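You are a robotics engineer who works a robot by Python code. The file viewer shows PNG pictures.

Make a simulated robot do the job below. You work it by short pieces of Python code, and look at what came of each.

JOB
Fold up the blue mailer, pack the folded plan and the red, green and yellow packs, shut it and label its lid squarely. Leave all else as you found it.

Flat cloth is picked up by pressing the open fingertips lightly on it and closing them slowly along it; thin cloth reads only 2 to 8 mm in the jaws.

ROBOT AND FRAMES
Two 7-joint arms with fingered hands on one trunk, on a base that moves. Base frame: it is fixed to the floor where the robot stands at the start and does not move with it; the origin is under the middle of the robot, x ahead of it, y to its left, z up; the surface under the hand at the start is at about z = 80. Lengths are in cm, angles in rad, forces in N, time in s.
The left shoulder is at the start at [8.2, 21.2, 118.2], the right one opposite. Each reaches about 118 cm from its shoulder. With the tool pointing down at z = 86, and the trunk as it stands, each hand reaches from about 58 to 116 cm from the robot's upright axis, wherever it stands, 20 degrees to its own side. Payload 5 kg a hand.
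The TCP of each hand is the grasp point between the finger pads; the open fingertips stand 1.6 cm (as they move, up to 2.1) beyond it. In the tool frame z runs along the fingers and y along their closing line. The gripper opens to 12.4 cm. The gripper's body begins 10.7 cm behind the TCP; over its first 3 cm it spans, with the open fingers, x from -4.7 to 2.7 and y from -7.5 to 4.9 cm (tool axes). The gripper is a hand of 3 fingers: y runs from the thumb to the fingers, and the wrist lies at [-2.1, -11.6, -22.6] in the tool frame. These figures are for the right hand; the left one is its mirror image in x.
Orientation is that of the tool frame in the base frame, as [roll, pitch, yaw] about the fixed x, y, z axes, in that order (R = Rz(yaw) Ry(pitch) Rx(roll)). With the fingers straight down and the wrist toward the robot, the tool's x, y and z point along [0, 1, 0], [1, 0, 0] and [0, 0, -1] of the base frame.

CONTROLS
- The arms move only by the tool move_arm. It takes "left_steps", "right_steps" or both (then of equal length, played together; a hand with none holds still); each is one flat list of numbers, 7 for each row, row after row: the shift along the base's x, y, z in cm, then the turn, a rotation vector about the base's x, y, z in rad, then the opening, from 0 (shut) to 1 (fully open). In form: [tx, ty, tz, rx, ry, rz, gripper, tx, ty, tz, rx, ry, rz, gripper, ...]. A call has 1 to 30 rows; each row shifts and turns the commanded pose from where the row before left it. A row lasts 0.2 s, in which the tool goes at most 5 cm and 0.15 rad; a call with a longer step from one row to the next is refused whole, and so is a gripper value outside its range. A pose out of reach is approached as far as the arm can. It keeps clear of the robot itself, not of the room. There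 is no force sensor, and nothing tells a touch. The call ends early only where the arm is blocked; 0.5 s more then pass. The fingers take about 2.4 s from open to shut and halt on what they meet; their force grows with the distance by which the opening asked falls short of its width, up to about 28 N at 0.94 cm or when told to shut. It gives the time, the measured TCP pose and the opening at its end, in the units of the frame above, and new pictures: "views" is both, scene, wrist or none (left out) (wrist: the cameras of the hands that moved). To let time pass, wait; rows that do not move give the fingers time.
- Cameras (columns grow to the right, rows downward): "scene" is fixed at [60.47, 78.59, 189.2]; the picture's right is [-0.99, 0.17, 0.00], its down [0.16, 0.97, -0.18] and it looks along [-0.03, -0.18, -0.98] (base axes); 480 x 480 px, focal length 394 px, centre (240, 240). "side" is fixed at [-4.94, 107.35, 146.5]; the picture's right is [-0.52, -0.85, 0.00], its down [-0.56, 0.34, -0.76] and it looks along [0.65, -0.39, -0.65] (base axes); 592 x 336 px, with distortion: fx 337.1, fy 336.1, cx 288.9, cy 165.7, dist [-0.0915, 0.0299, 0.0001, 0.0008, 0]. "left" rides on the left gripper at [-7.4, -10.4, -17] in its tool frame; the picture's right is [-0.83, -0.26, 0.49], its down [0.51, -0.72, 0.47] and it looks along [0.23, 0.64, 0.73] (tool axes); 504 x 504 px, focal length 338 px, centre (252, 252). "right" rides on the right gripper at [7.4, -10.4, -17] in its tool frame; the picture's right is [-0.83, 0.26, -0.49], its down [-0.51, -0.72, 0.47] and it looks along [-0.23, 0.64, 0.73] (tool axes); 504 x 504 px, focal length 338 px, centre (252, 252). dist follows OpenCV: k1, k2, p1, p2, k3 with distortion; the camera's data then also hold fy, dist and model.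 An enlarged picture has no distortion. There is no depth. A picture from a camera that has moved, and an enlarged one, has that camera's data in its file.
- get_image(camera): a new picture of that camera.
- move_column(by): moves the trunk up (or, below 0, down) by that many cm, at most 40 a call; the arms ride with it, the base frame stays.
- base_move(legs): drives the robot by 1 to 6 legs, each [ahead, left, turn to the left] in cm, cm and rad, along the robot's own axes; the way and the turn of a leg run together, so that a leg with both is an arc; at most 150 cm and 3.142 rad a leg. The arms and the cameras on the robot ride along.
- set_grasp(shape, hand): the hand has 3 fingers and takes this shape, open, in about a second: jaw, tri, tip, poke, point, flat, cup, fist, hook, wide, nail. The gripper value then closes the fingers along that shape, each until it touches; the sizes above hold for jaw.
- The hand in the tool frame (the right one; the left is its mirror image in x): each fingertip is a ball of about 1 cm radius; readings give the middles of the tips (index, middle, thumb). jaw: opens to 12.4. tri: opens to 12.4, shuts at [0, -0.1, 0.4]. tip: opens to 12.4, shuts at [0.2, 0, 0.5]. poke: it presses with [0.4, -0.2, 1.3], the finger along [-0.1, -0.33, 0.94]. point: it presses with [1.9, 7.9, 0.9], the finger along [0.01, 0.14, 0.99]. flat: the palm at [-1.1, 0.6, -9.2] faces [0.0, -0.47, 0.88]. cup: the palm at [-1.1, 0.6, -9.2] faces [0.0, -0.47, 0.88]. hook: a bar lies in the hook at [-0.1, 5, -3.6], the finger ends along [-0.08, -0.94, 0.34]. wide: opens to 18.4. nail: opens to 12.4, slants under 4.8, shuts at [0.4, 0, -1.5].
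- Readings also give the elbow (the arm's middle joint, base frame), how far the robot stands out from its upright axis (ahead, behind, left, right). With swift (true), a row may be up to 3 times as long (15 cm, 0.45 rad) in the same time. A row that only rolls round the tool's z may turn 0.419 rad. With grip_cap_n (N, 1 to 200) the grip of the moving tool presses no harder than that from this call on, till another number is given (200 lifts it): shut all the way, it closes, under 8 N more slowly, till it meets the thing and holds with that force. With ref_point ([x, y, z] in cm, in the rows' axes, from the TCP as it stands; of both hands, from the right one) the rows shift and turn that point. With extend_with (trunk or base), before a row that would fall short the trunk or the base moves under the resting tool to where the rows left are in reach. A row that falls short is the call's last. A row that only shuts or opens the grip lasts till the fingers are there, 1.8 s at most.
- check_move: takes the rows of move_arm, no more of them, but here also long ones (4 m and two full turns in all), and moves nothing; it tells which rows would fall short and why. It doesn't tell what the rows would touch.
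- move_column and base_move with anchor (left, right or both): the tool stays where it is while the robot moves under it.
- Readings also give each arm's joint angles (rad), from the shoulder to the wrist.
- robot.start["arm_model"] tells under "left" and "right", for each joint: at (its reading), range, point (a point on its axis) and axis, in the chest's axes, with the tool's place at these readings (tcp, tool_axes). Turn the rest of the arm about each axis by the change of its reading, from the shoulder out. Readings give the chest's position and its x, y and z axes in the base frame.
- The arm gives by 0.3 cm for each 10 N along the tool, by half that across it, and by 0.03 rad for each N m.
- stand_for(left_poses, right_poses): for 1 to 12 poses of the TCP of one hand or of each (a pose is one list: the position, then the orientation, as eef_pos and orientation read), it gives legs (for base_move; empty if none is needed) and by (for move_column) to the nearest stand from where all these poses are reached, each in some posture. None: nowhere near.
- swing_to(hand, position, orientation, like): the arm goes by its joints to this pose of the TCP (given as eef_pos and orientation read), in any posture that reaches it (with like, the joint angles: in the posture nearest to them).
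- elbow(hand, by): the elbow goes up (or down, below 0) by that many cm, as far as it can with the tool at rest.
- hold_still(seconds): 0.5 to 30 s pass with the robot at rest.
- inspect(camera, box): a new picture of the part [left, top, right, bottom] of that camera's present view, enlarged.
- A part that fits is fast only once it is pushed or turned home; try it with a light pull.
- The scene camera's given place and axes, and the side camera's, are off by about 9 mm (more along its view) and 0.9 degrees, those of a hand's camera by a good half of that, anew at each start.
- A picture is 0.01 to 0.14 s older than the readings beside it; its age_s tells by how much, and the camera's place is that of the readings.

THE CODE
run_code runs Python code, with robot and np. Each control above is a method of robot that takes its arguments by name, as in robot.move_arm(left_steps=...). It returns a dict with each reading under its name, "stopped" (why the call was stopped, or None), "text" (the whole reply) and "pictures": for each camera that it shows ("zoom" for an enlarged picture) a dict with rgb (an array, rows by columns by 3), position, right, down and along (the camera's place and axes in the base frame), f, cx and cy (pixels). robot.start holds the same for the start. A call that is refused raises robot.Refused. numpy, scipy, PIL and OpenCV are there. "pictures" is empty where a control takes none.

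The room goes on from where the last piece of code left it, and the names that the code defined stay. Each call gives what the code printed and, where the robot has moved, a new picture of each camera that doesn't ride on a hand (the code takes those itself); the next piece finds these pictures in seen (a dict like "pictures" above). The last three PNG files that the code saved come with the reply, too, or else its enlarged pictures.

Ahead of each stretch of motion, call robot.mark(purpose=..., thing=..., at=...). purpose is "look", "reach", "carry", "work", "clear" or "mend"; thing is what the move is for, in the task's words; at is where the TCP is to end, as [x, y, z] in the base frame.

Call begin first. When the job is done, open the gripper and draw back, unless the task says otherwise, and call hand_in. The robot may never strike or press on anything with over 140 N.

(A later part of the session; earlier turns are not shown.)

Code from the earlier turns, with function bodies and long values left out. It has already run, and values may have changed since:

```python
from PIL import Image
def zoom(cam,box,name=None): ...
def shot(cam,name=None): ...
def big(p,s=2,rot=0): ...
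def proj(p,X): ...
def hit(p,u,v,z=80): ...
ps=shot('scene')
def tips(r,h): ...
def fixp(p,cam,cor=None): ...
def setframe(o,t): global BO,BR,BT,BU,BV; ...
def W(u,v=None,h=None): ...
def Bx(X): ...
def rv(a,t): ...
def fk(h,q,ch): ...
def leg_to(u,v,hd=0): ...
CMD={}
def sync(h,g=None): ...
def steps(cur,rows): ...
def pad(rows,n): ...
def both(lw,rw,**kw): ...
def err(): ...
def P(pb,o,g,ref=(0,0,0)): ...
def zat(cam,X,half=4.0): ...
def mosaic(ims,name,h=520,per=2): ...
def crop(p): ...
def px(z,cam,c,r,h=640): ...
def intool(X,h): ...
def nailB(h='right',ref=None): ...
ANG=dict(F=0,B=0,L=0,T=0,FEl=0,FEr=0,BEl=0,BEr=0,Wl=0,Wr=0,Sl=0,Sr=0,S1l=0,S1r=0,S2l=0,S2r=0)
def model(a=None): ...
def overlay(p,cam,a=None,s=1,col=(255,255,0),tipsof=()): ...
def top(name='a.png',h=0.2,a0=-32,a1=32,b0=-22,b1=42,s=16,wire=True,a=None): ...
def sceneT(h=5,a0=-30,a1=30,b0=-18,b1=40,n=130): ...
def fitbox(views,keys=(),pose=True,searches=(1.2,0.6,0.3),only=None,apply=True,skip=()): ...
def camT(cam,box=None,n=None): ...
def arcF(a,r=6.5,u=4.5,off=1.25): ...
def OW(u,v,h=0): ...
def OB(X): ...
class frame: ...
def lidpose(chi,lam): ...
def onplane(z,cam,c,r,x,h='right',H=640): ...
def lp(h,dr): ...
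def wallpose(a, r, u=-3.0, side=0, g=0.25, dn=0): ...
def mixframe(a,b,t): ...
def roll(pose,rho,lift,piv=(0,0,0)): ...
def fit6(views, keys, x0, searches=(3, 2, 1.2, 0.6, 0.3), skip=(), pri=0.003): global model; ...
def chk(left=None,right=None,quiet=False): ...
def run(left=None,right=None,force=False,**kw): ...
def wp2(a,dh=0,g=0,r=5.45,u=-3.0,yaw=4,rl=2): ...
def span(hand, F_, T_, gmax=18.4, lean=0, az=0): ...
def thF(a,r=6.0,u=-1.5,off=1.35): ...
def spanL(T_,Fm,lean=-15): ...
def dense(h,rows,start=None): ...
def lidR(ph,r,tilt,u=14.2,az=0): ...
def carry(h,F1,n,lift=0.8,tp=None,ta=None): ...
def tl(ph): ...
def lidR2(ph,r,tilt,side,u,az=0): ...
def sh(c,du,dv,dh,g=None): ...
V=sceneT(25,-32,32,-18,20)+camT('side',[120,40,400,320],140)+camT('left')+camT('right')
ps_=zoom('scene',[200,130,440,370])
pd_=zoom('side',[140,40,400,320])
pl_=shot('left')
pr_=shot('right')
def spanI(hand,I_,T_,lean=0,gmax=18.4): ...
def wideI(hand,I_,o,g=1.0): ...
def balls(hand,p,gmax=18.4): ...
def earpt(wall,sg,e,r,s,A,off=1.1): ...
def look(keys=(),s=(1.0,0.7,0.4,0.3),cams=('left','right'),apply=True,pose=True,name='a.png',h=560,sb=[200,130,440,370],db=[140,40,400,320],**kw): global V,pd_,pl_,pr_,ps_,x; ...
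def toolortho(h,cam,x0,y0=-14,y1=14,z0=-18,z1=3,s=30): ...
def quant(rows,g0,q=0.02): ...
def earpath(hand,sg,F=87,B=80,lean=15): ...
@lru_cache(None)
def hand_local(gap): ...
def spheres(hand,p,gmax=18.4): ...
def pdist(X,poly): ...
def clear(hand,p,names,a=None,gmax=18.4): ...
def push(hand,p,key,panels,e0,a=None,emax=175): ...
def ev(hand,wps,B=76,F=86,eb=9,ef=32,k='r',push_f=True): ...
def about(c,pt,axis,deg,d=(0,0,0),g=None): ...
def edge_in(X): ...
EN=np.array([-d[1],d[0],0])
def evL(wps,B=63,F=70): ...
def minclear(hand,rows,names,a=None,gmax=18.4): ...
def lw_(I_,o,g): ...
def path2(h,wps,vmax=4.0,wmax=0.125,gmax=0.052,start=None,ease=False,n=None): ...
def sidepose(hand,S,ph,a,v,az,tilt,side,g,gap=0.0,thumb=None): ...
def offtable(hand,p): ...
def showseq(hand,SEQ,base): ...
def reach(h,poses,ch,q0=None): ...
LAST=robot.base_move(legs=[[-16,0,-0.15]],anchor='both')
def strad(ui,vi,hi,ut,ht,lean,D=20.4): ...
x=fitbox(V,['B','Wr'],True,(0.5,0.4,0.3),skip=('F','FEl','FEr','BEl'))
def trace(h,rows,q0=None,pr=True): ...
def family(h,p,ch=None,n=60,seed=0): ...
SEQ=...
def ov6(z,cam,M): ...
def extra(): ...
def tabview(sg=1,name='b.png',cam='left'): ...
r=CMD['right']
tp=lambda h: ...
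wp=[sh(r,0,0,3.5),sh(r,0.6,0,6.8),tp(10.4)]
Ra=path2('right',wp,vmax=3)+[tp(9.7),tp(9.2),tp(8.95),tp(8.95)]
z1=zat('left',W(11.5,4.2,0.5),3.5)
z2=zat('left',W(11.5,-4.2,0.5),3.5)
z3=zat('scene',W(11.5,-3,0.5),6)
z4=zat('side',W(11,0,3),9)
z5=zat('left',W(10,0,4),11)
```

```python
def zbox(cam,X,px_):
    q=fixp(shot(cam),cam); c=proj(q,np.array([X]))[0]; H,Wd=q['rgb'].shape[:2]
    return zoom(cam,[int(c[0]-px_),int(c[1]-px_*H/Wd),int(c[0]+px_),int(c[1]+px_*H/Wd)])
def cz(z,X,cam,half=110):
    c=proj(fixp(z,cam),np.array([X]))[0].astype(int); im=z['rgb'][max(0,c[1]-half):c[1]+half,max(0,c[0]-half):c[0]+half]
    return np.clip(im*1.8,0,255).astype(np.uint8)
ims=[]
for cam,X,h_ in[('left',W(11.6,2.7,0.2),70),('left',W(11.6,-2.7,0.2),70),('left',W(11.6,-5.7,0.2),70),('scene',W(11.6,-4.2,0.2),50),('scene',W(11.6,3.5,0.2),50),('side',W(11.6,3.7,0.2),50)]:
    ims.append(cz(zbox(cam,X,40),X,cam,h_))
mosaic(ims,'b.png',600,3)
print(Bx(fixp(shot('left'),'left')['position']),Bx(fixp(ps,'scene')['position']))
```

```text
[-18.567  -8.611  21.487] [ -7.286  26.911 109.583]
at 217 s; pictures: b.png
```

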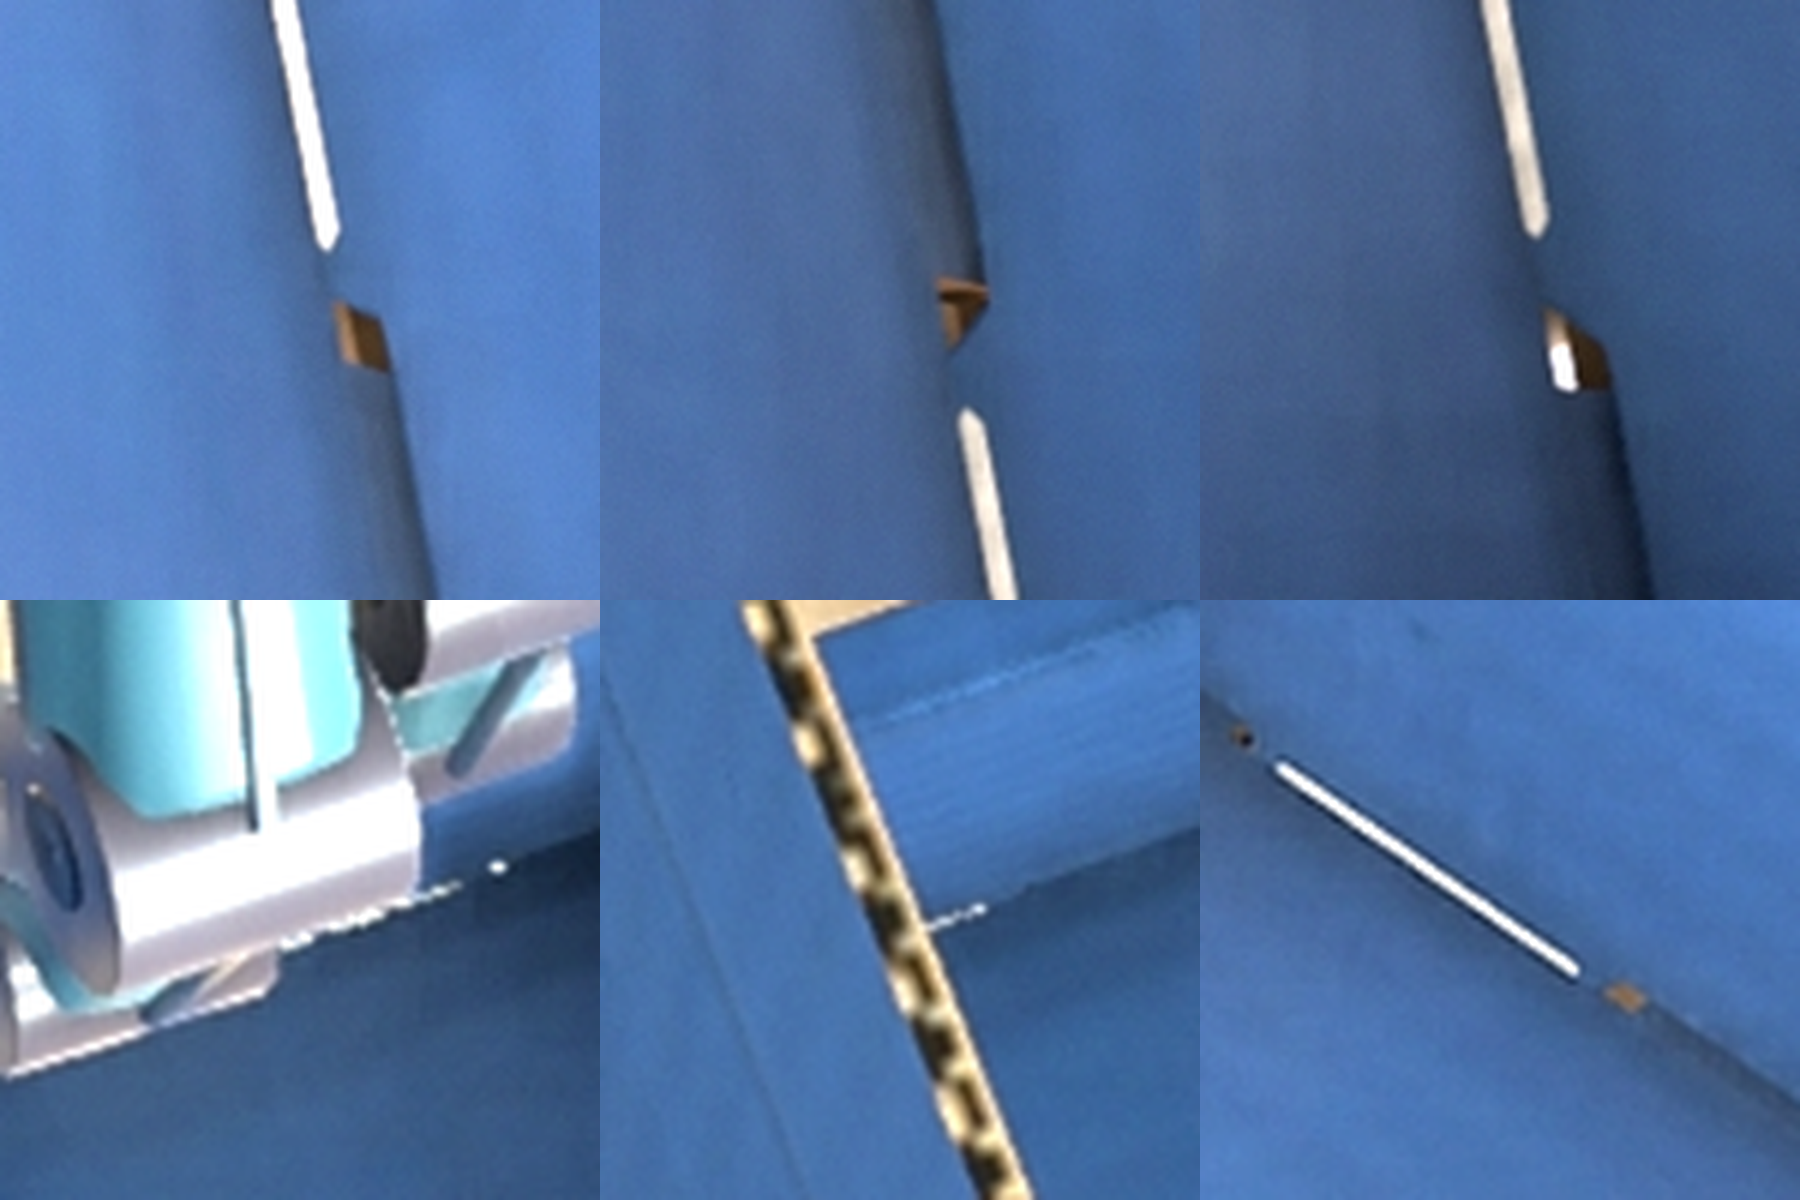

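```python
r=CMD['right']
w2=[sh(r,0,0,1.8),P((9,-6,12),(45,12,10),0.2),wallpose(86,10.5,4.8,20,0.2),wallpose(86,5.5,4.5,20,0.2)]
Ra=path2('right',w2,vmax=3,wmax=0.135,ease=True); print(len(Ra),minclear('right',Ra[1:],['F','S2r','Sr','FEr']),chk(None,Ra))
TH=np.arctan2(EN[1],EN[0]); print(np.degrees(TH),np.degrees(BT))
ED=np.array([EN[1],-EN[0],0])
def target(hd,along,over,corner):
    with frame(BO+ED*along,hd):
        e=edge_in(W(*corner,0)); o=BO.copy()
    return (o+EN*(-over-e),hd)
F1=target(TH+np.radians(12.5),14,5.6,(-28.4,-7.35)); print(Bx(F1[0]))
with frame(*F1): print(edge_in(W(4.5,-7.9,0)),edge_in(W(-12.3,-7.9,0)),Bx([59,26,80]),Bx([73,32,80]),Bx([*LAST['robot x, y, heading'][:2],0]))
def rigid(c,F0,F1,n,lift=None):
    with frame(*F0): pb=Bx(c[0]); Rb=BR.T@c[1]
    rows=[]
    for t in np.linspace(0,1,n+1)[1:]:
        s=t*t*(3-2*t)
        with frame(F0[0]*(1-s)+F1[0]*s,F0[1]*(1-s)+F1[1]*s): rows.append((W(pb)+[0,0,lift(t) if lift else 0],BR@Rb,c[2]))
    return rows
F0=(BO.copy(),BT)
Lc=rigid(CMD['left'],F0,F1,12,lambda t:0.3); Rc_=rigid(wallpose(86,5.5,4.5,20,0),F0,F1,12,lambda t:0.05)
print(chk([CMD['left']]*len(Ra)+Lc,Ra+Rc_))
```

```text
CHECK: every row is in reach
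15 {'F': (1.53, 'tprox', 13), 'S2r': (1.77, 'tdist', 4), 'Sr': (1.75, 'tdist', 3), 'FEr': (2.04, 'tdist', 3)} True
20.723539049959612 10.050715472119693
[13.753  2.619  0.   ]
0.983900494647617 -2.6522850195125094 [34.075 -0.522  0.1  ] [36.727 14.477  0.1  ] [-31.066 -60.721 -79.9  ]
CHECK: every row is in reach
True
at 217 s; pictures: scene, side
```

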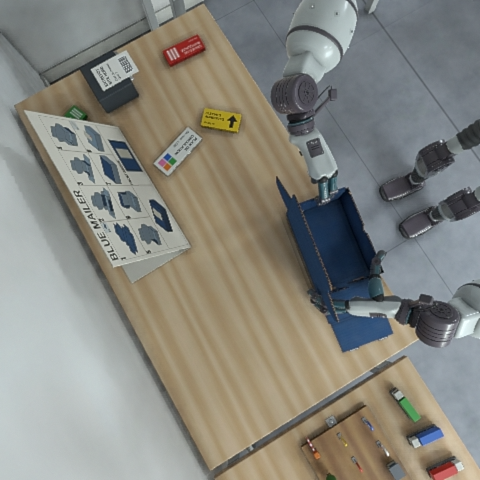

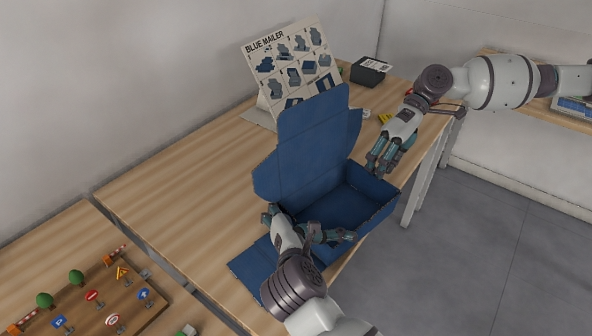

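```python
robot.mark(purpose='reach',thing='front wall of the blue mailer',at=list(map(float,w2[-1][0])))
run(right=Ra)
l=CMD['left']
run(right=[wallpose(86,5.5,4.5,20,0)]); run(left=[sh(l,0,0,0.25)]); err()
look(['B'],s=(0.6,0.4,0.3),skip=('T','Wr','F','FEl','FEr','BEl','BEr'))
x_,y_,t_=LAST['robot x, y, heading']; b0=Bx([x_,y_,0]); print(b0,np.degrees(t_-BT))
im=np.array(big(shot('scene'),2)); Image.fromarray(np.array(big(shot('side'),2))).save('b.png')
```

```text
l meas-cmd B [-0.119  0.042  0.202] rot [-0.612 -0.024  0.095]
r meas-cmd B [ 0.063  0.165 -0.137] rot [-0.086 -0.184  0.113]
fit n 406 med 0.069 d [ 0.05  -0.073 -0.235] {'B': (85.5, 0.1)} sd [0.012 0.014 0.047]
[  9.305 -65.317 -79.9  ] 4.565565485610456
at 223 s; pictures: scene, side, a.png, b.png
```

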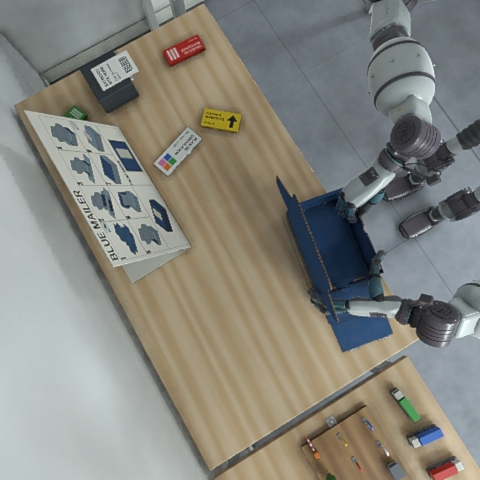

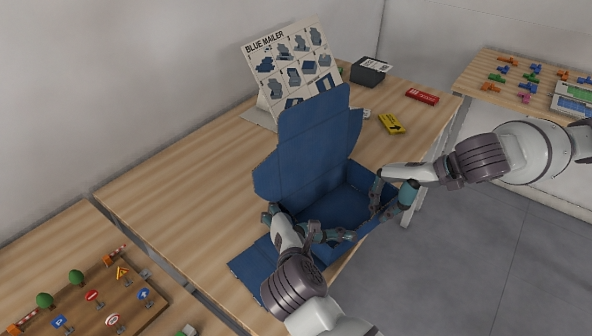

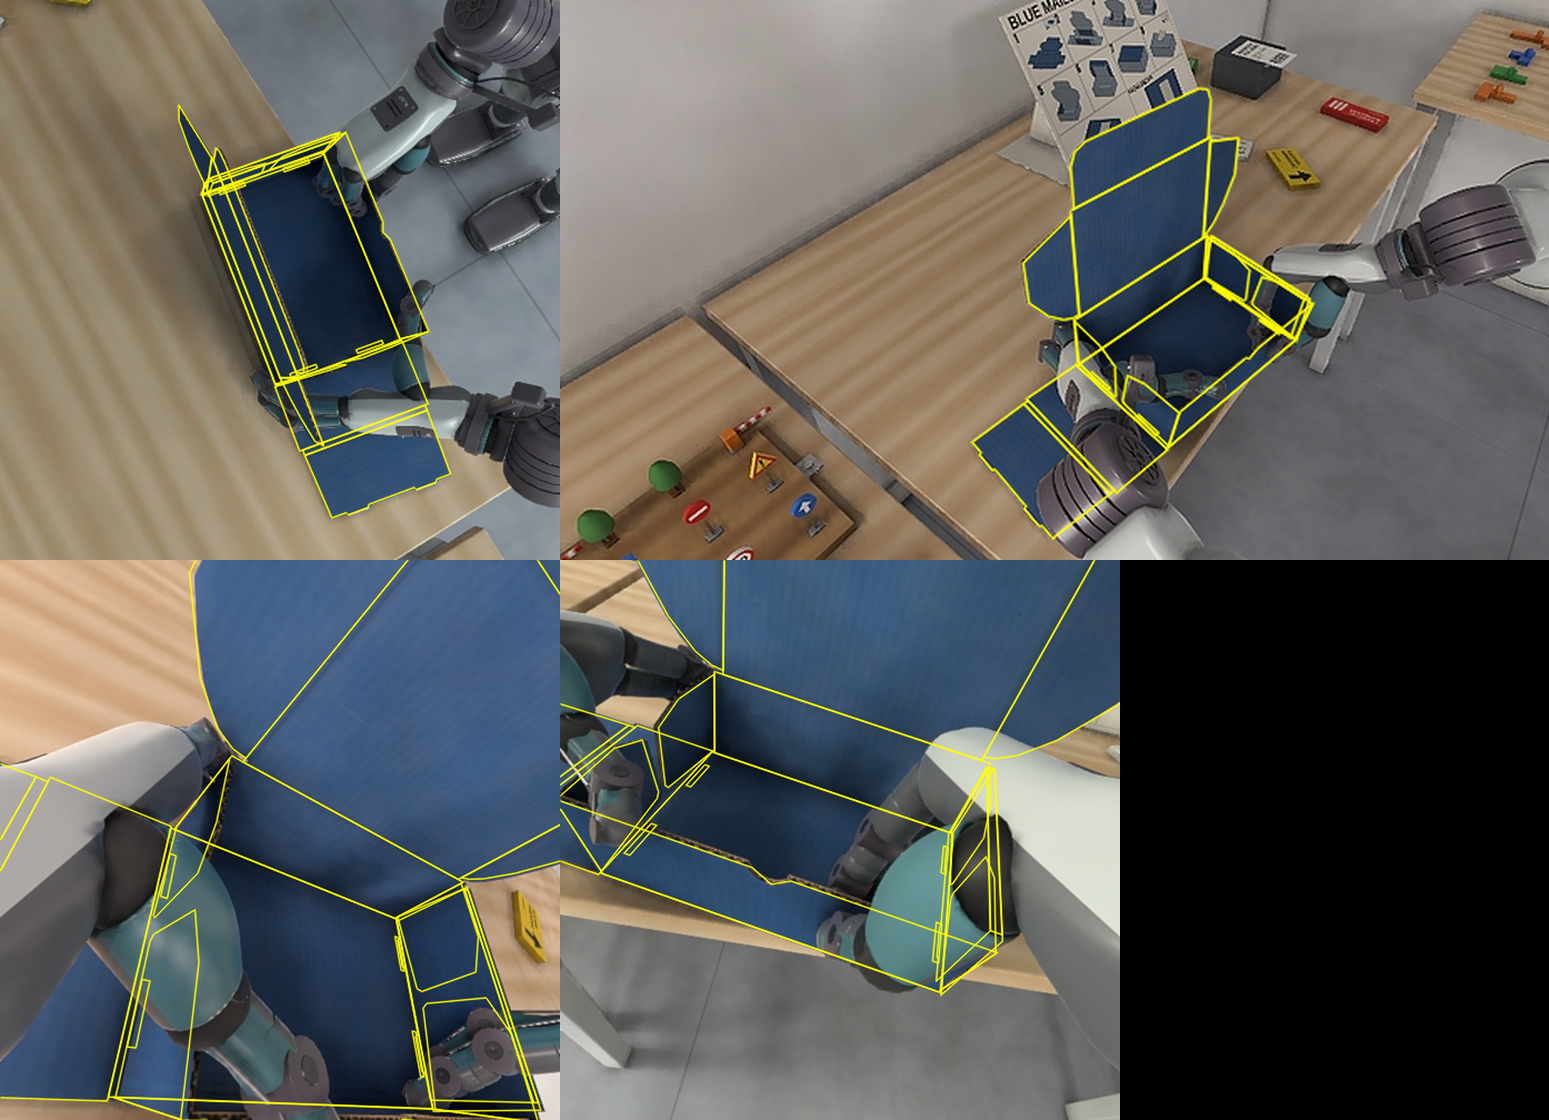

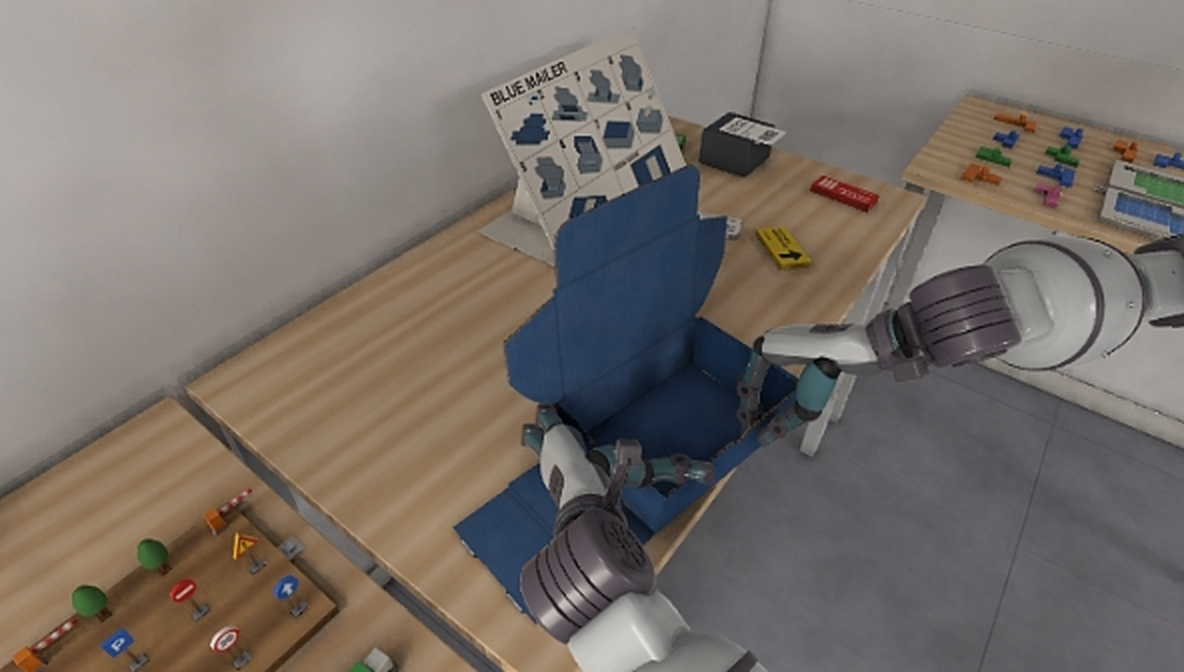

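```python
q=fixp(shot('side'),'side')
for c in[(905,176),(1184,262),(968,95),(924,197)]: print(hit(q,c[0]/2,c[1]/2,80).round(1))
F1=target(TH+np.radians(12.5),14,5.6,(-28.4,-7.35)); hd0=t_-BT
with frame(*F1): leg=leg_to(b0[0],b0[1],hd0); pw=W(b0[0],b0[1],0)
print(leg,pw,LAST['stands out'],LAST['right_elbow'])
# left pass in the frame as it will be (robot-relative pose unchanged)
GL=0.33
SEQL=[(0,0,4.2,-4.8,12,36,0,GL,0.0,None),(16,0,3.2,-4.8,10,33,0,GL,0,None),(32,0,1.7,-4.8,8,29,4,GL,0,None),(48,0,1.1,-4.8,8,22,15,GL,0,None)]+SEQ[5:]
PL=[sidepose('left',*s)[0] for s in SEQL]
l=CMD['left']
out=[sh(l,0,0.6,1.0),sh(l,-5,1.2,2.0),P((-24,-5,9),(-3,5,-35),0.7),P((-26,-14,4),(-10,28,-5),GL),sh(PL[0],-0.9,-4.4,-1.2),sh(PL[0],0,0,-0.8)]
rows=path2('left',out+PL,vmax=3,wmax=0.13,gmax=1)
trace('left',rows[::3]); chk(rows,None)
```

```text
[ 65.8 -15.7  80. ]
[ 19. -35.  80.]
[ 86.6 -69.3  80. ]
[ 58.2 -11.8  80. ]
[0.45583281909291895, -40.94912295050758, 0.40854429552602034] [-8.763 11.186 79.9  ] [78.5, 26.0, 46.9, 57.0] [9.9, 6.98, 98.1]
[ 0.44  0.4  -0.1   1.78  1.17 -0.98  0.66] 0.001 [-31. -56.   9.]
[ 0.46  0.54 -0.06  1.76  1.26 -1.03  0.46] 0.0 [-37. -55.  12.]
[ 0.37  0.69 -0.02  1.88  1.23 -1.04  0.23] 0.001 [-43. -60.  16.]
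[ 0.08  0.71  0.09  2.1   0.99 -0.81  0.11] 0.0 [-43. -70.  16.]
[-0.11  0.62  0.1   2.14  0.76 -0.52 -0.09] 0.001 [-39. -78.  16.]
[-0.08  0.66 -0.09  1.89  0.83 -0.14 -0.25] 0.0 [-40. -77.  16.]
[ 0.05  0.64 -0.19  1.76  0.83 -0.08 -0.28] 0.0 [-39. -72.  14.]
[ 0.04  0.49  0.05  1.99  0.72 -0.54 -0.19] 0.0 [-34. -73.  11.]
[ 0.19  0.69 -0.    2.02  1.11 -0.82 -0.09] 0.0 [-42. -66.  15.]
[ 0.42  0.78 -0.15  1.89  1.5  -1.   -0.35] 0.0 [-46. -58.  18.]
[ 0.59  0.73 -0.24  1.78  1.66 -1.16 -0.73] 0.0 [-44. -52.  18.]
[ 0.69  0.64 -0.3   1.66  1.76 -1.31 -1.12] 0.0 [-41. -48.  17.]
[ 0.79  0.61 -0.46  1.62  1.62 -1.39 -1.24] 0.0 [-40. -44.  18.]
CHECK: every row is in reach
at 223 s; pictures: scene, side
```

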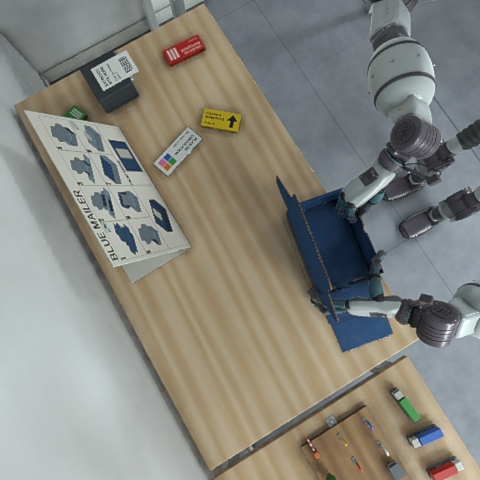

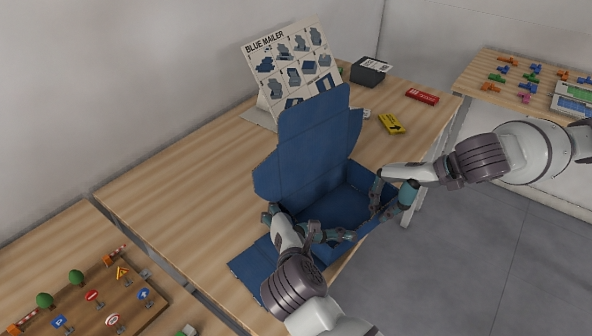

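```python
F0=(BO.copy(),BT); pos0=np.array(LAST['robot x, y, heading']); rel={h:(Bx(CMD[h][0])-Bx(LAST[h+'_eef_pos'])) for h in('left','right')}
with frame(*F1): at_=W(Bx(CMD['right'][0]) if False else np.array([4.5,-8.3,5.6]))
robot.mark(purpose='carry',thing='blue mailer: left panel over the table edge',at=list(map(float,at_)))
LAST=robot.base_move(legs=[leg]); print(LAST['stopped'],extra(),LAST['robot x, y, heading'])
pos1=np.array(LAST['robot x, y, heading']); Rz=rv([0,0,1],pos1[2]-pos0[2]); mv=lambda p:Rz@(p-[pos0[0],pos0[1],0])+[pos1[0],pos1[1],0]
setframe(mv(BO),BT+pos1[2]-pos0[2]); BO[2]=79.9
for h in('left','right'): c=CMD[h]; CMD[h]=(mv(c[0]),Rz@c[1],c[2])
err()
def look(keys=(),s=(1.0,0.7,0.4,0.3),cams=('left','right'),apply=True,pose=True,name='a.png',h=560,half=26,**kw):
    global V,ps_,pd_,pl_,pr_,x
    q=fixp(shot('side'),'side'); c=proj(q,W(np.array([[0,0,10.]])))[0]
    if keys or pose:
        V=sceneT(25,-32,32,-18,20)+camT('side',[int(max(0,c[0]-130)),int(max(0,c[1]-120)),int(min(592,c[0]+130)),int(min(336,c[1]+120))],140)
        for cm in cams: V+=camT(cm)
        x=fitbox(V,list(keys),pose,s,apply=apply,**kw)
    ps_=zat('scene',W(-3,0,5),half); pd_=zat('side',W(0,0,10),half); pl_=shot('left'); pr_=shot('right')
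    mosaic([overlay(ps_,'scene'),overlay(pd_,'side'),overlay(pl_,'left'),overlay(pr_,'right')],name,h,2)
SK=('T','Wr','F','FEl','FEr','BEl','BEr')
look(['B'],s=(1.5,1.0,0.6,0.4,0.3),skip=SK)
print(edge_in(W(-28.4,-7.35,0)),np.degrees(BT),Bx(tips(LAST,'left')))
```

```text
None [] [-8.51, 11.11, 0.667]
l meas-cmd B [-0.19  -0.049  0.032] rot [-0.675 -0.072 -0.116]
r meas-cmd B [ 0.001 -0.142 -0.117] rot [-0.09  -0.013 -0.001]
fit n 446 med 0.093 d [ 0.009 -0.03  -0.72 ] {'B': (85.3, 0.1)} sd [0.012 0.015 0.058]
-5.458774324817922 32.93070934992567 [[-10.755  10.105   5.18 ]
 [-11.521   9.456   2.918]
 [ -7.468  -9.773   8.944]]
at 227 s; pictures: scene, side, a.png
```

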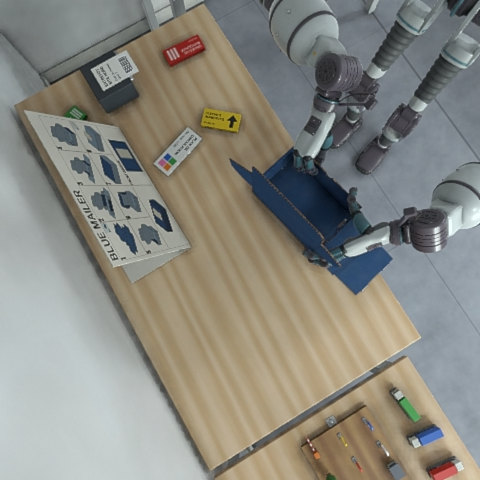

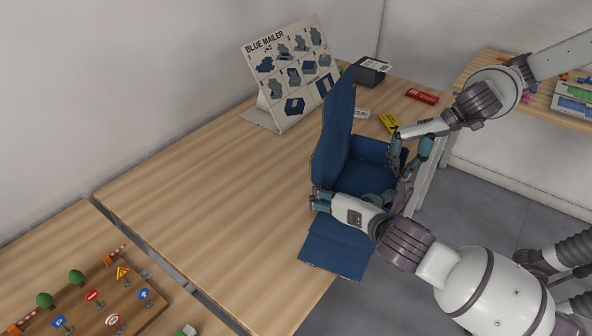

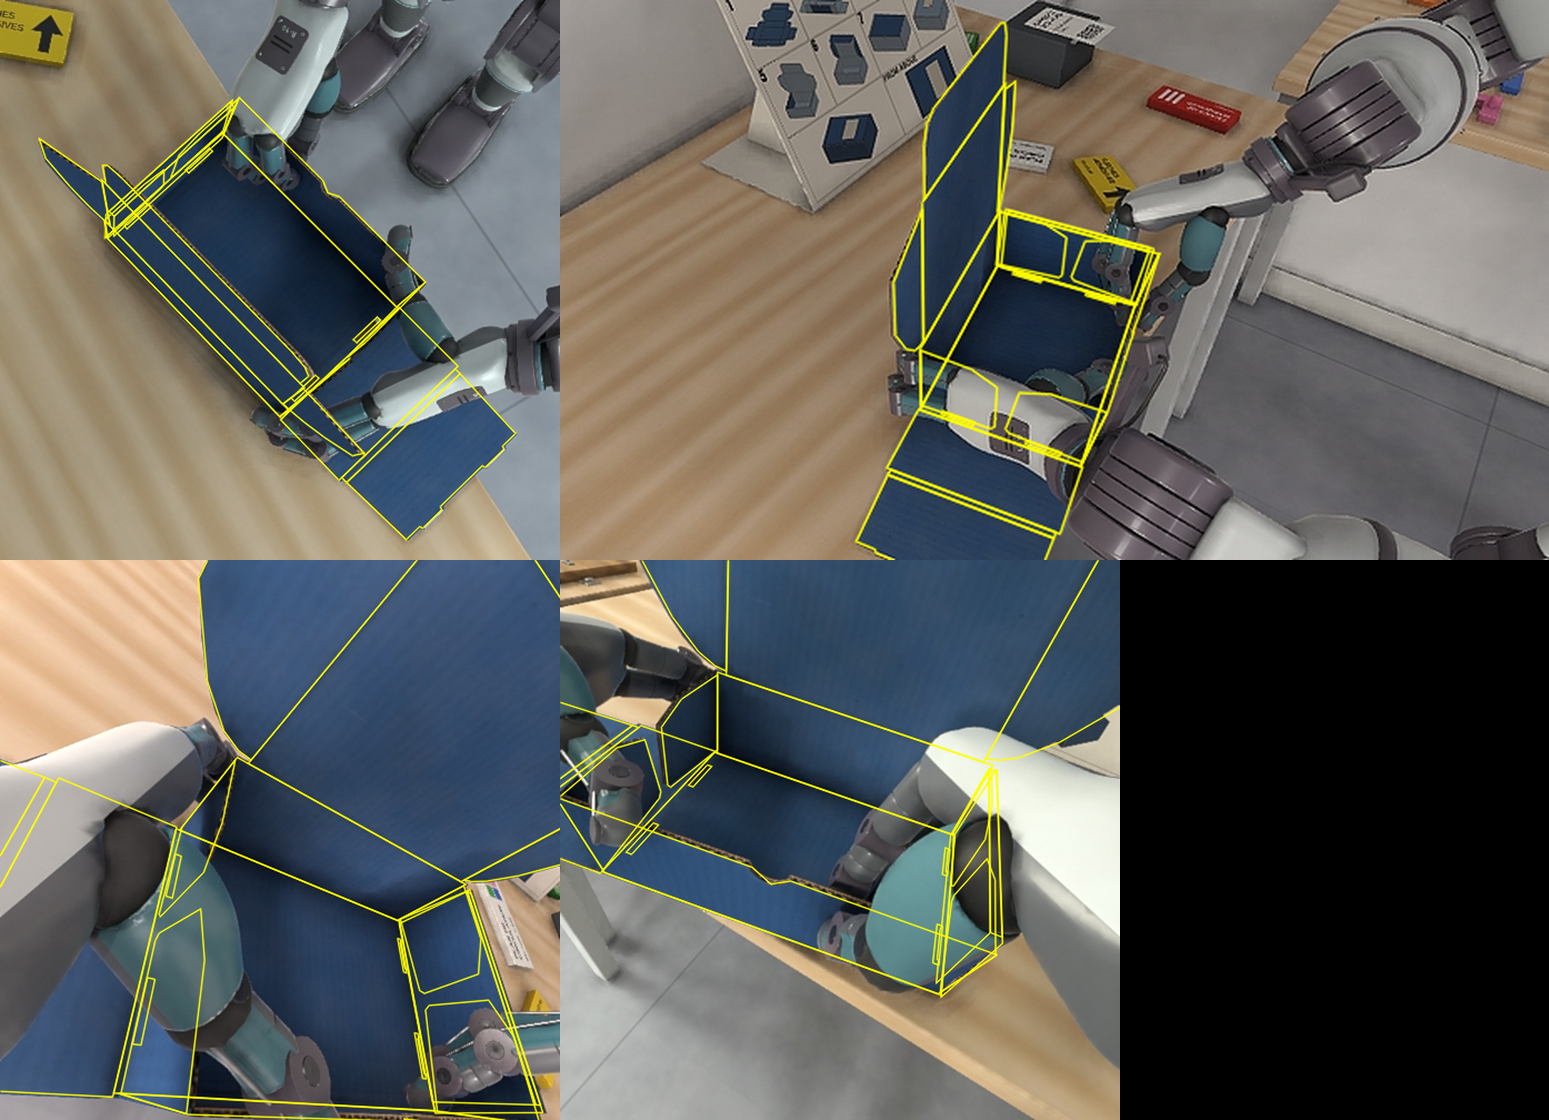

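```python
look(pose=False)
print(np.degrees(BT),BO)
```

```text
32.93070934992567 [40.686 55.026 79.9  ]
at 227 s; pictures: a.png
```

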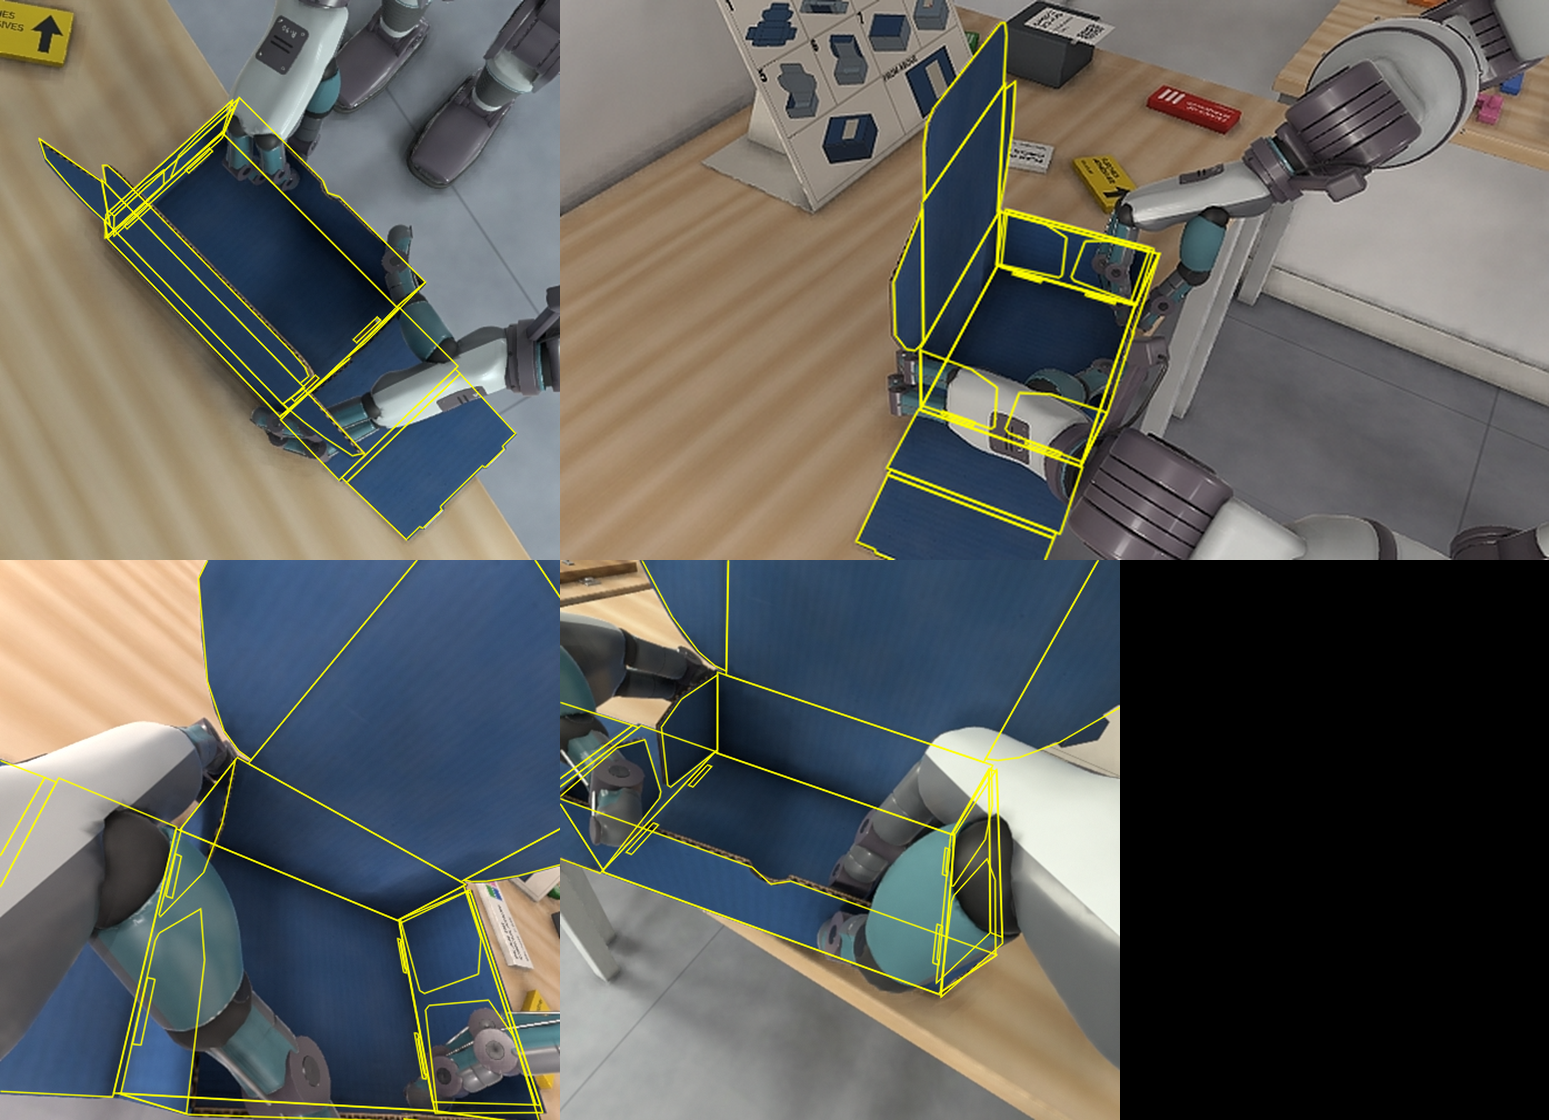

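```python
l=CMD['left']; r_=CMD['right']
SP=[sidepose('left',*s) for s in SEQL]; PL=[s[0] for s in SP]
for s,p in zip(SEQL,SP): print(s[:3],Bx(p[0][0]).round(1),round(p[0][2],2),p[2],offtable('left',p[0]),minclear('left',[p[0]],['F','B','Wl','L','FEl','BEl'],p[1]))
out=[sh(l,0,0.6,1.0),sh(l,-5,1.2,2.0),P((-24,-5,9),(-3,5,-35),0.7),P((-26,-14,4),(-10,28,-5),GL),sh(PL[0],-0.9,-4.4,-1.2),sh(PL[0],0,0,-0.8)]
rows=path2('left',out,vmax=3.0,ease=True); print(len(rows))
for i,p in enumerate(rows): print(i,Bx(p[0]).round(1),round(p[2],2),offtable('left',p),{k:v[:2] for k,v in minclear('left',[p],['F','B','Wl','FEl','BEl','Sl','S2l']).items() if v[0]<1.5})
chk(left=rows)
err()
```

```text
(0, 0, 4.2) [-26.6  -8.   -9.3] 0.33 ('iprox', 5.1, -7.4) (0.66, 'imid') {'F': (12.19, 'iprox', 0), 'B': (17.34, 'imid', 0), 'Wl': (20.28, 'iprox', 0), 'L': (21.04, 'iprox', 0), 'FEl': (12.07, 'iprox', 0), 'BEl': (13.29, 'iprox', 0)}
(16, 0, 3.2) [-27.2  -8.2  -6. ] 0.33 ('iprox', 5.4, -7.4) (0.71, 'imid') {'F': (12.64, 'iprox', 0), 'B': (17.13, 'imid', 0), 'Wl': (18.84, 'iprox', 0), 'L': (20.04, 'iprox', 0), 'FEl': (12.27, 'imid', 0), 'BEl': (13.18, 'imid', 0)}
(32, 0, 1.7) [-25.8  -8.3  -1.6] 0.33 ('iprox', 5.9, -7.4) (0.94, 'idist') {'F': (11.59, 'idist', 0), 'B': (16.03, 'imid', 0), 'Wl': (16.1, 'iprox', 0), 'L': (17.88, 'imid', 0), 'FEl': (10.9, 'imid', 0), 'BEl': (11.55, 'imid', 0)}
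(48, 0, 1.1) [-23.4  -8.4   3. ] 0.33 ('iprox', 7.6, -7.1) (3.01, 'mdist') {'F': (9.4, 'idist', 0), 'B': (14.59, 'imid', 0), 'Wl': (13.48, 'iprox', 0), 'L': (15.37, 'imid', 0), 'FEl': (8.66, 'imid', 0), 'BEl': (9.55, 'imid', 0)}
(68, 0, 3.0) [-20.4  -7.5   9. ] 0.33 ('imid', 4.4, -3.0) (8.09, 'mdist') {'F': (6.81, 'idist', 0), 'B': (12.38, 'mmid', 0), 'Wl': (9.74, 'mprox', 0), 'L': (12.5, 'imid', 0), 'FEl': (5.27, 'idist', 0), 'BEl': (7.31, 'idist', 0)}
(88, 0, 3.9) [-17.7  -5.3  11.2] 0.33 ('imid', 5.4, -2.2) (9.5, 'tdist') {'F': (6.44, 'idist', 0), 'B': (9.69, 'mmid', 0), 'Wl': (7.48, 'mprox', 0), 'L': (9.0, 'mmid', 0), 'FEl': (4.05, 'idist', 0), 'BEl': (5.39, 'mdist', 0)}
(90, 25, 4.7) [-14.9  -3.9  11.8] 0.33 ('idist', 4.7, -3.0) (8.75, 'tdist') {'F': (5.75, 'tdist', 0), 'B': (9.46, 'mdist', 0), 'Wl': (7.97, 'mprox', 0), 'L': (8.02, 'mmid', 0), 'FEl': (4.58, 'idist', 0), 'BEl': (5.36, 'mdist', 0)}
(90, 55, 5.2) [-12.1  -2.9  10.8] 0.33 ('idist', 5.2, -3.0) (7.46, 'tdist') {'F': (5.0, 'tdist', 0), 'B': (9.03, 'mdist', 0), 'Wl': (8.63, 'mdist', 0), 'L': (8.16, 'mmid', 0), 'FEl': (2.19, 'tdist', 0), 'BEl': (4.65, 'tdist', 0)}
(90, 75, 5.2) [-10.9  -2.3   9.4] 0.33 ('idist', 5.2, -3.0) (6.11, 'tdist') {'F': (5.36, 'idist', 0), 'B': (8.48, 'mdist', 0), 'Wl': (8.45, 'palm', 0), 'L': (8.18, 'mdist', 0), 'FEl': (0.96, 'tdist', 0), 'BEl': (2.74, 'tdist', 0)}
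(90, 90, 5.2) [-10.4  -2.2   8.2] 0.33 ('idist', 5.2, -3.0) (5.01, 'tdist') {'F': (4.83, 'idist', 0), 'B': (8.13, 'mdist', 0), 'Wl': (8.34, 'palm', 0), 'L': (8.07, 'mdist', 0), 'FEl': (0.53, 'tdist', 0), 'BEl': (2.24, 'tdist', 0)}
(90, 115, 5.1) [-10.1  -2.2   6.7] 0.27 ('idist', 5.1, -3.0) (4.26, 'tdist') {'F': (4.42, 'imid', 0), 'B': (7.88, 'mdist', 0), 'Wl': (8.12, 'flange', 0), 'L': (7.95, 'mmid', 0), 'FEl': (0.01, 'tdist', 0), 'BEl': (1.97, 'tdist', 0)}
(90, 140, 5.0) [-10.5  -2.2   5.1] 0.21 ('idist', 5.0, -3.0) (3.25, 'tdist') {'F': (4.17, 'imid', 0), 'B': (7.71, 'mdist', 0), 'Wl': (7.51, 'flange', 0), 'L': (7.95, 'mmid', 0), 'FEl': (0.04, 'tdist', 0), 'BEl': (1.9, 'tdist', 0)}
(90, 160, 4.9) [-11.2  -2.2   4.1] 0.13 ('idist', 4.9, -3.0) (2.45, 'tdist') {'F': (4.03, 'imid', 0), 'B': (7.61, 'mdist', 0), 'Wl': (7.31, 'flange', 0), 'L': (8.01, 'mmid', 0), 'FEl': (0.04, 'tdist', 0), 'BEl': (1.84, 'tdist', 0)}
(90, 178, 4.8) [-11.8  -2.2   3.6] 0.06 ('mdist', 4.7, -0.6) (2.04, 'tdist') {'F': (3.96, 'imid', 0), 'B': (7.55, 'mdist', 0), 'Wl': (7.31, 'flange', 0), 'L': (8.04, 'mprox', 0), 'FEl': (0.04, 'tdist', 0), 'BEl': (1.28, 'mdist', 0)}
23
0 [-7.6  1.1  7. ] 1.0 (3.18, 'mdist') {'F': (0.94, 'tdist'), 'B': (0.93, 'mdist'), 'Wl': (-0.2, 'iprox'), 'FEl': (1.43, 'tbase'), 'BEl': (0.93, 'mdist')}
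1 [-10.5   1.6   7.7] 1.0 (3.82, 'mdist') {'Wl': (1.46, 'iprox')}
2 [-13.2   1.4   8. ] 0.98 (4.4, 'mdist') {}
3 [-15.5   0.7   8.3] 0.93 (5.26, 'mdist') {}
4 [-17.9  -0.3   8.5] 0.88 (5.97, 'mdist') {}
5 [-20.1  -1.6   8.7] 0.83 (6.58, 'mdist') {}
6 [-22.   -2.9   8.9] 0.78 (7.02, 'mdist') {}
7 [-23.4  -4.3   9. ] 0.73 (7.39, 'mdist') {}
8 [-24.3  -5.6   9. ] 0.68 (7.62, 'mdist') {}
9 [-25.   -7.1   8.8] 0.63 (7.79, 'mdist') {}
10 [-25.4  -8.7   8.3] 0.58 (7.72, 'mdist') {}
11 [-25.7 -10.3   7.7] 0.53 (7.69, 'mdist') {}
12 [-25.9 -11.8   6.9] 0.48 (7.9, 'mdist') {}
13 [-26. -13.   6.] 0.42 (8.22, 'mdist') {}
14 [-26.  -13.8   5. ] 0.37 (8.44, 'mdist') {}
15 [-26.  -14.    3.8] 0.33 (8.32, 'mdist') {}
16 [-26.1 -13.9   1.4] 0.33 (7.22, 'mdist') {}
17 [-26.3 -13.7  -2.4] 0.33 (5.94, 'mmid') {'S2l': (0.8, 'mmid')}
18 [-26.7 -13.3  -6.3] 0.33 (5.69, 'imid') {'S2l': (1.12, 'mmid')}
19 [-27.1 -12.9  -9.4] 0.33 (5.44, 'imid') {}
20 [-27.5 -12.3 -10.5] 0.33 (5.08, 'imid') {}
21 [-27.   -9.6 -10.3] 0.33 (2.33, 'imid') {}
22 [-26.6  -8.  -10.1] 0.33 (0.66, 'imid') {'S2l': (0.73, 'mprox')}
CHECK: every row is in reach
l meas-cmd B [-0.189 -0.051  0.032] rot [-0.674 -0.08  -0.116]
r meas-cmd B [ 0.003 -0.142 -0.117] rot [-0.09  -0.014 -0.001]
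at 227 s; pictures: scene, side
```

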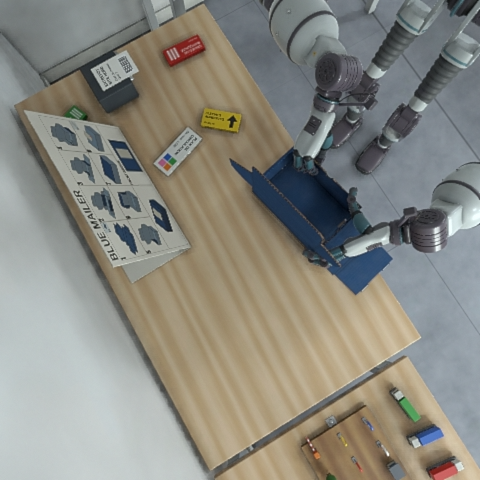

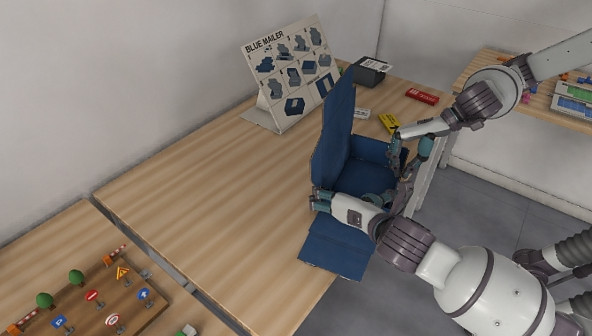

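```python
out=[sh(l,-0.8,0.7,0.6),sh(l,-5,1.2,1.6),P((-24,-5,9),(-3,5,-35),0.7),P((-26,-15,4),(-10,28,-5),GL),sh(PL[0],-0.9,-5.2,-1.2),sh(PL[0],0,0,-0.8)]
rows=path2('left',out,vmax=3.0,ease=True); print(len(rows))
print(minclear('left',rows,['F','B','Wl','FEl','BEl','Sl','S2l']), min(offtable('left',p) for p in rows))
q=trace('left',rows,pr=False); print(q.round(2))
rr=[sh(r_,0,0,-0.15),sh(r_,0,0,-0.3)]
robot.mark(purpose='reach',thing='left side wall of the blue mailer',at=[float(v) for v in rows[-1][0]])
run(left=quant(rows,1.0),right=rr)
err(); print(Bx(tips(LAST,'left')).round(1))
SK=globals().get('SK',()); print(SK)
look(['B','F'],skip=SK)
```

```text
23
{'F': (0.52, 'tdist', 0), 'B': (1.21, 'mdist', 0), 'Wl': (0.7, 'iprox', 0), 'FEl': (0.99, 'tprox', 0), 'BEl': (1.21, 'mdist', 0), 'Sl': (3.28, 'mdist', 0), 'S2l': (0.73, 'mprox', 22)} (0.66, 'imid')
[ 0.06  0.65 -0.2   1.75  0.93 -0.07 -0.37]
l meas-cmd B [-0.295  0.234 -0.018] rot [-0.3   -0.112  0.223]
r meas-cmd B [-0.017 -0.117  0.133] rot [-0.14  -0.131 -0.211]
[[-25.4  -4.5  -8.2]
 [-27.6  -4.   -8.1]
 [-27.5 -10.9 -12.8]]
('T', 'Wr', 'F', 'FEl', 'FEr', 'BEl', 'BEr')
fit n 521 med 0.079 d [-0.042  0.03  -0.103] {'B': (87.7, 0.1), 'F': (84.0, 33.3)} sd [0.012 0.013 0.054]
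at 232 s; pictures: scene, side, a.png
```

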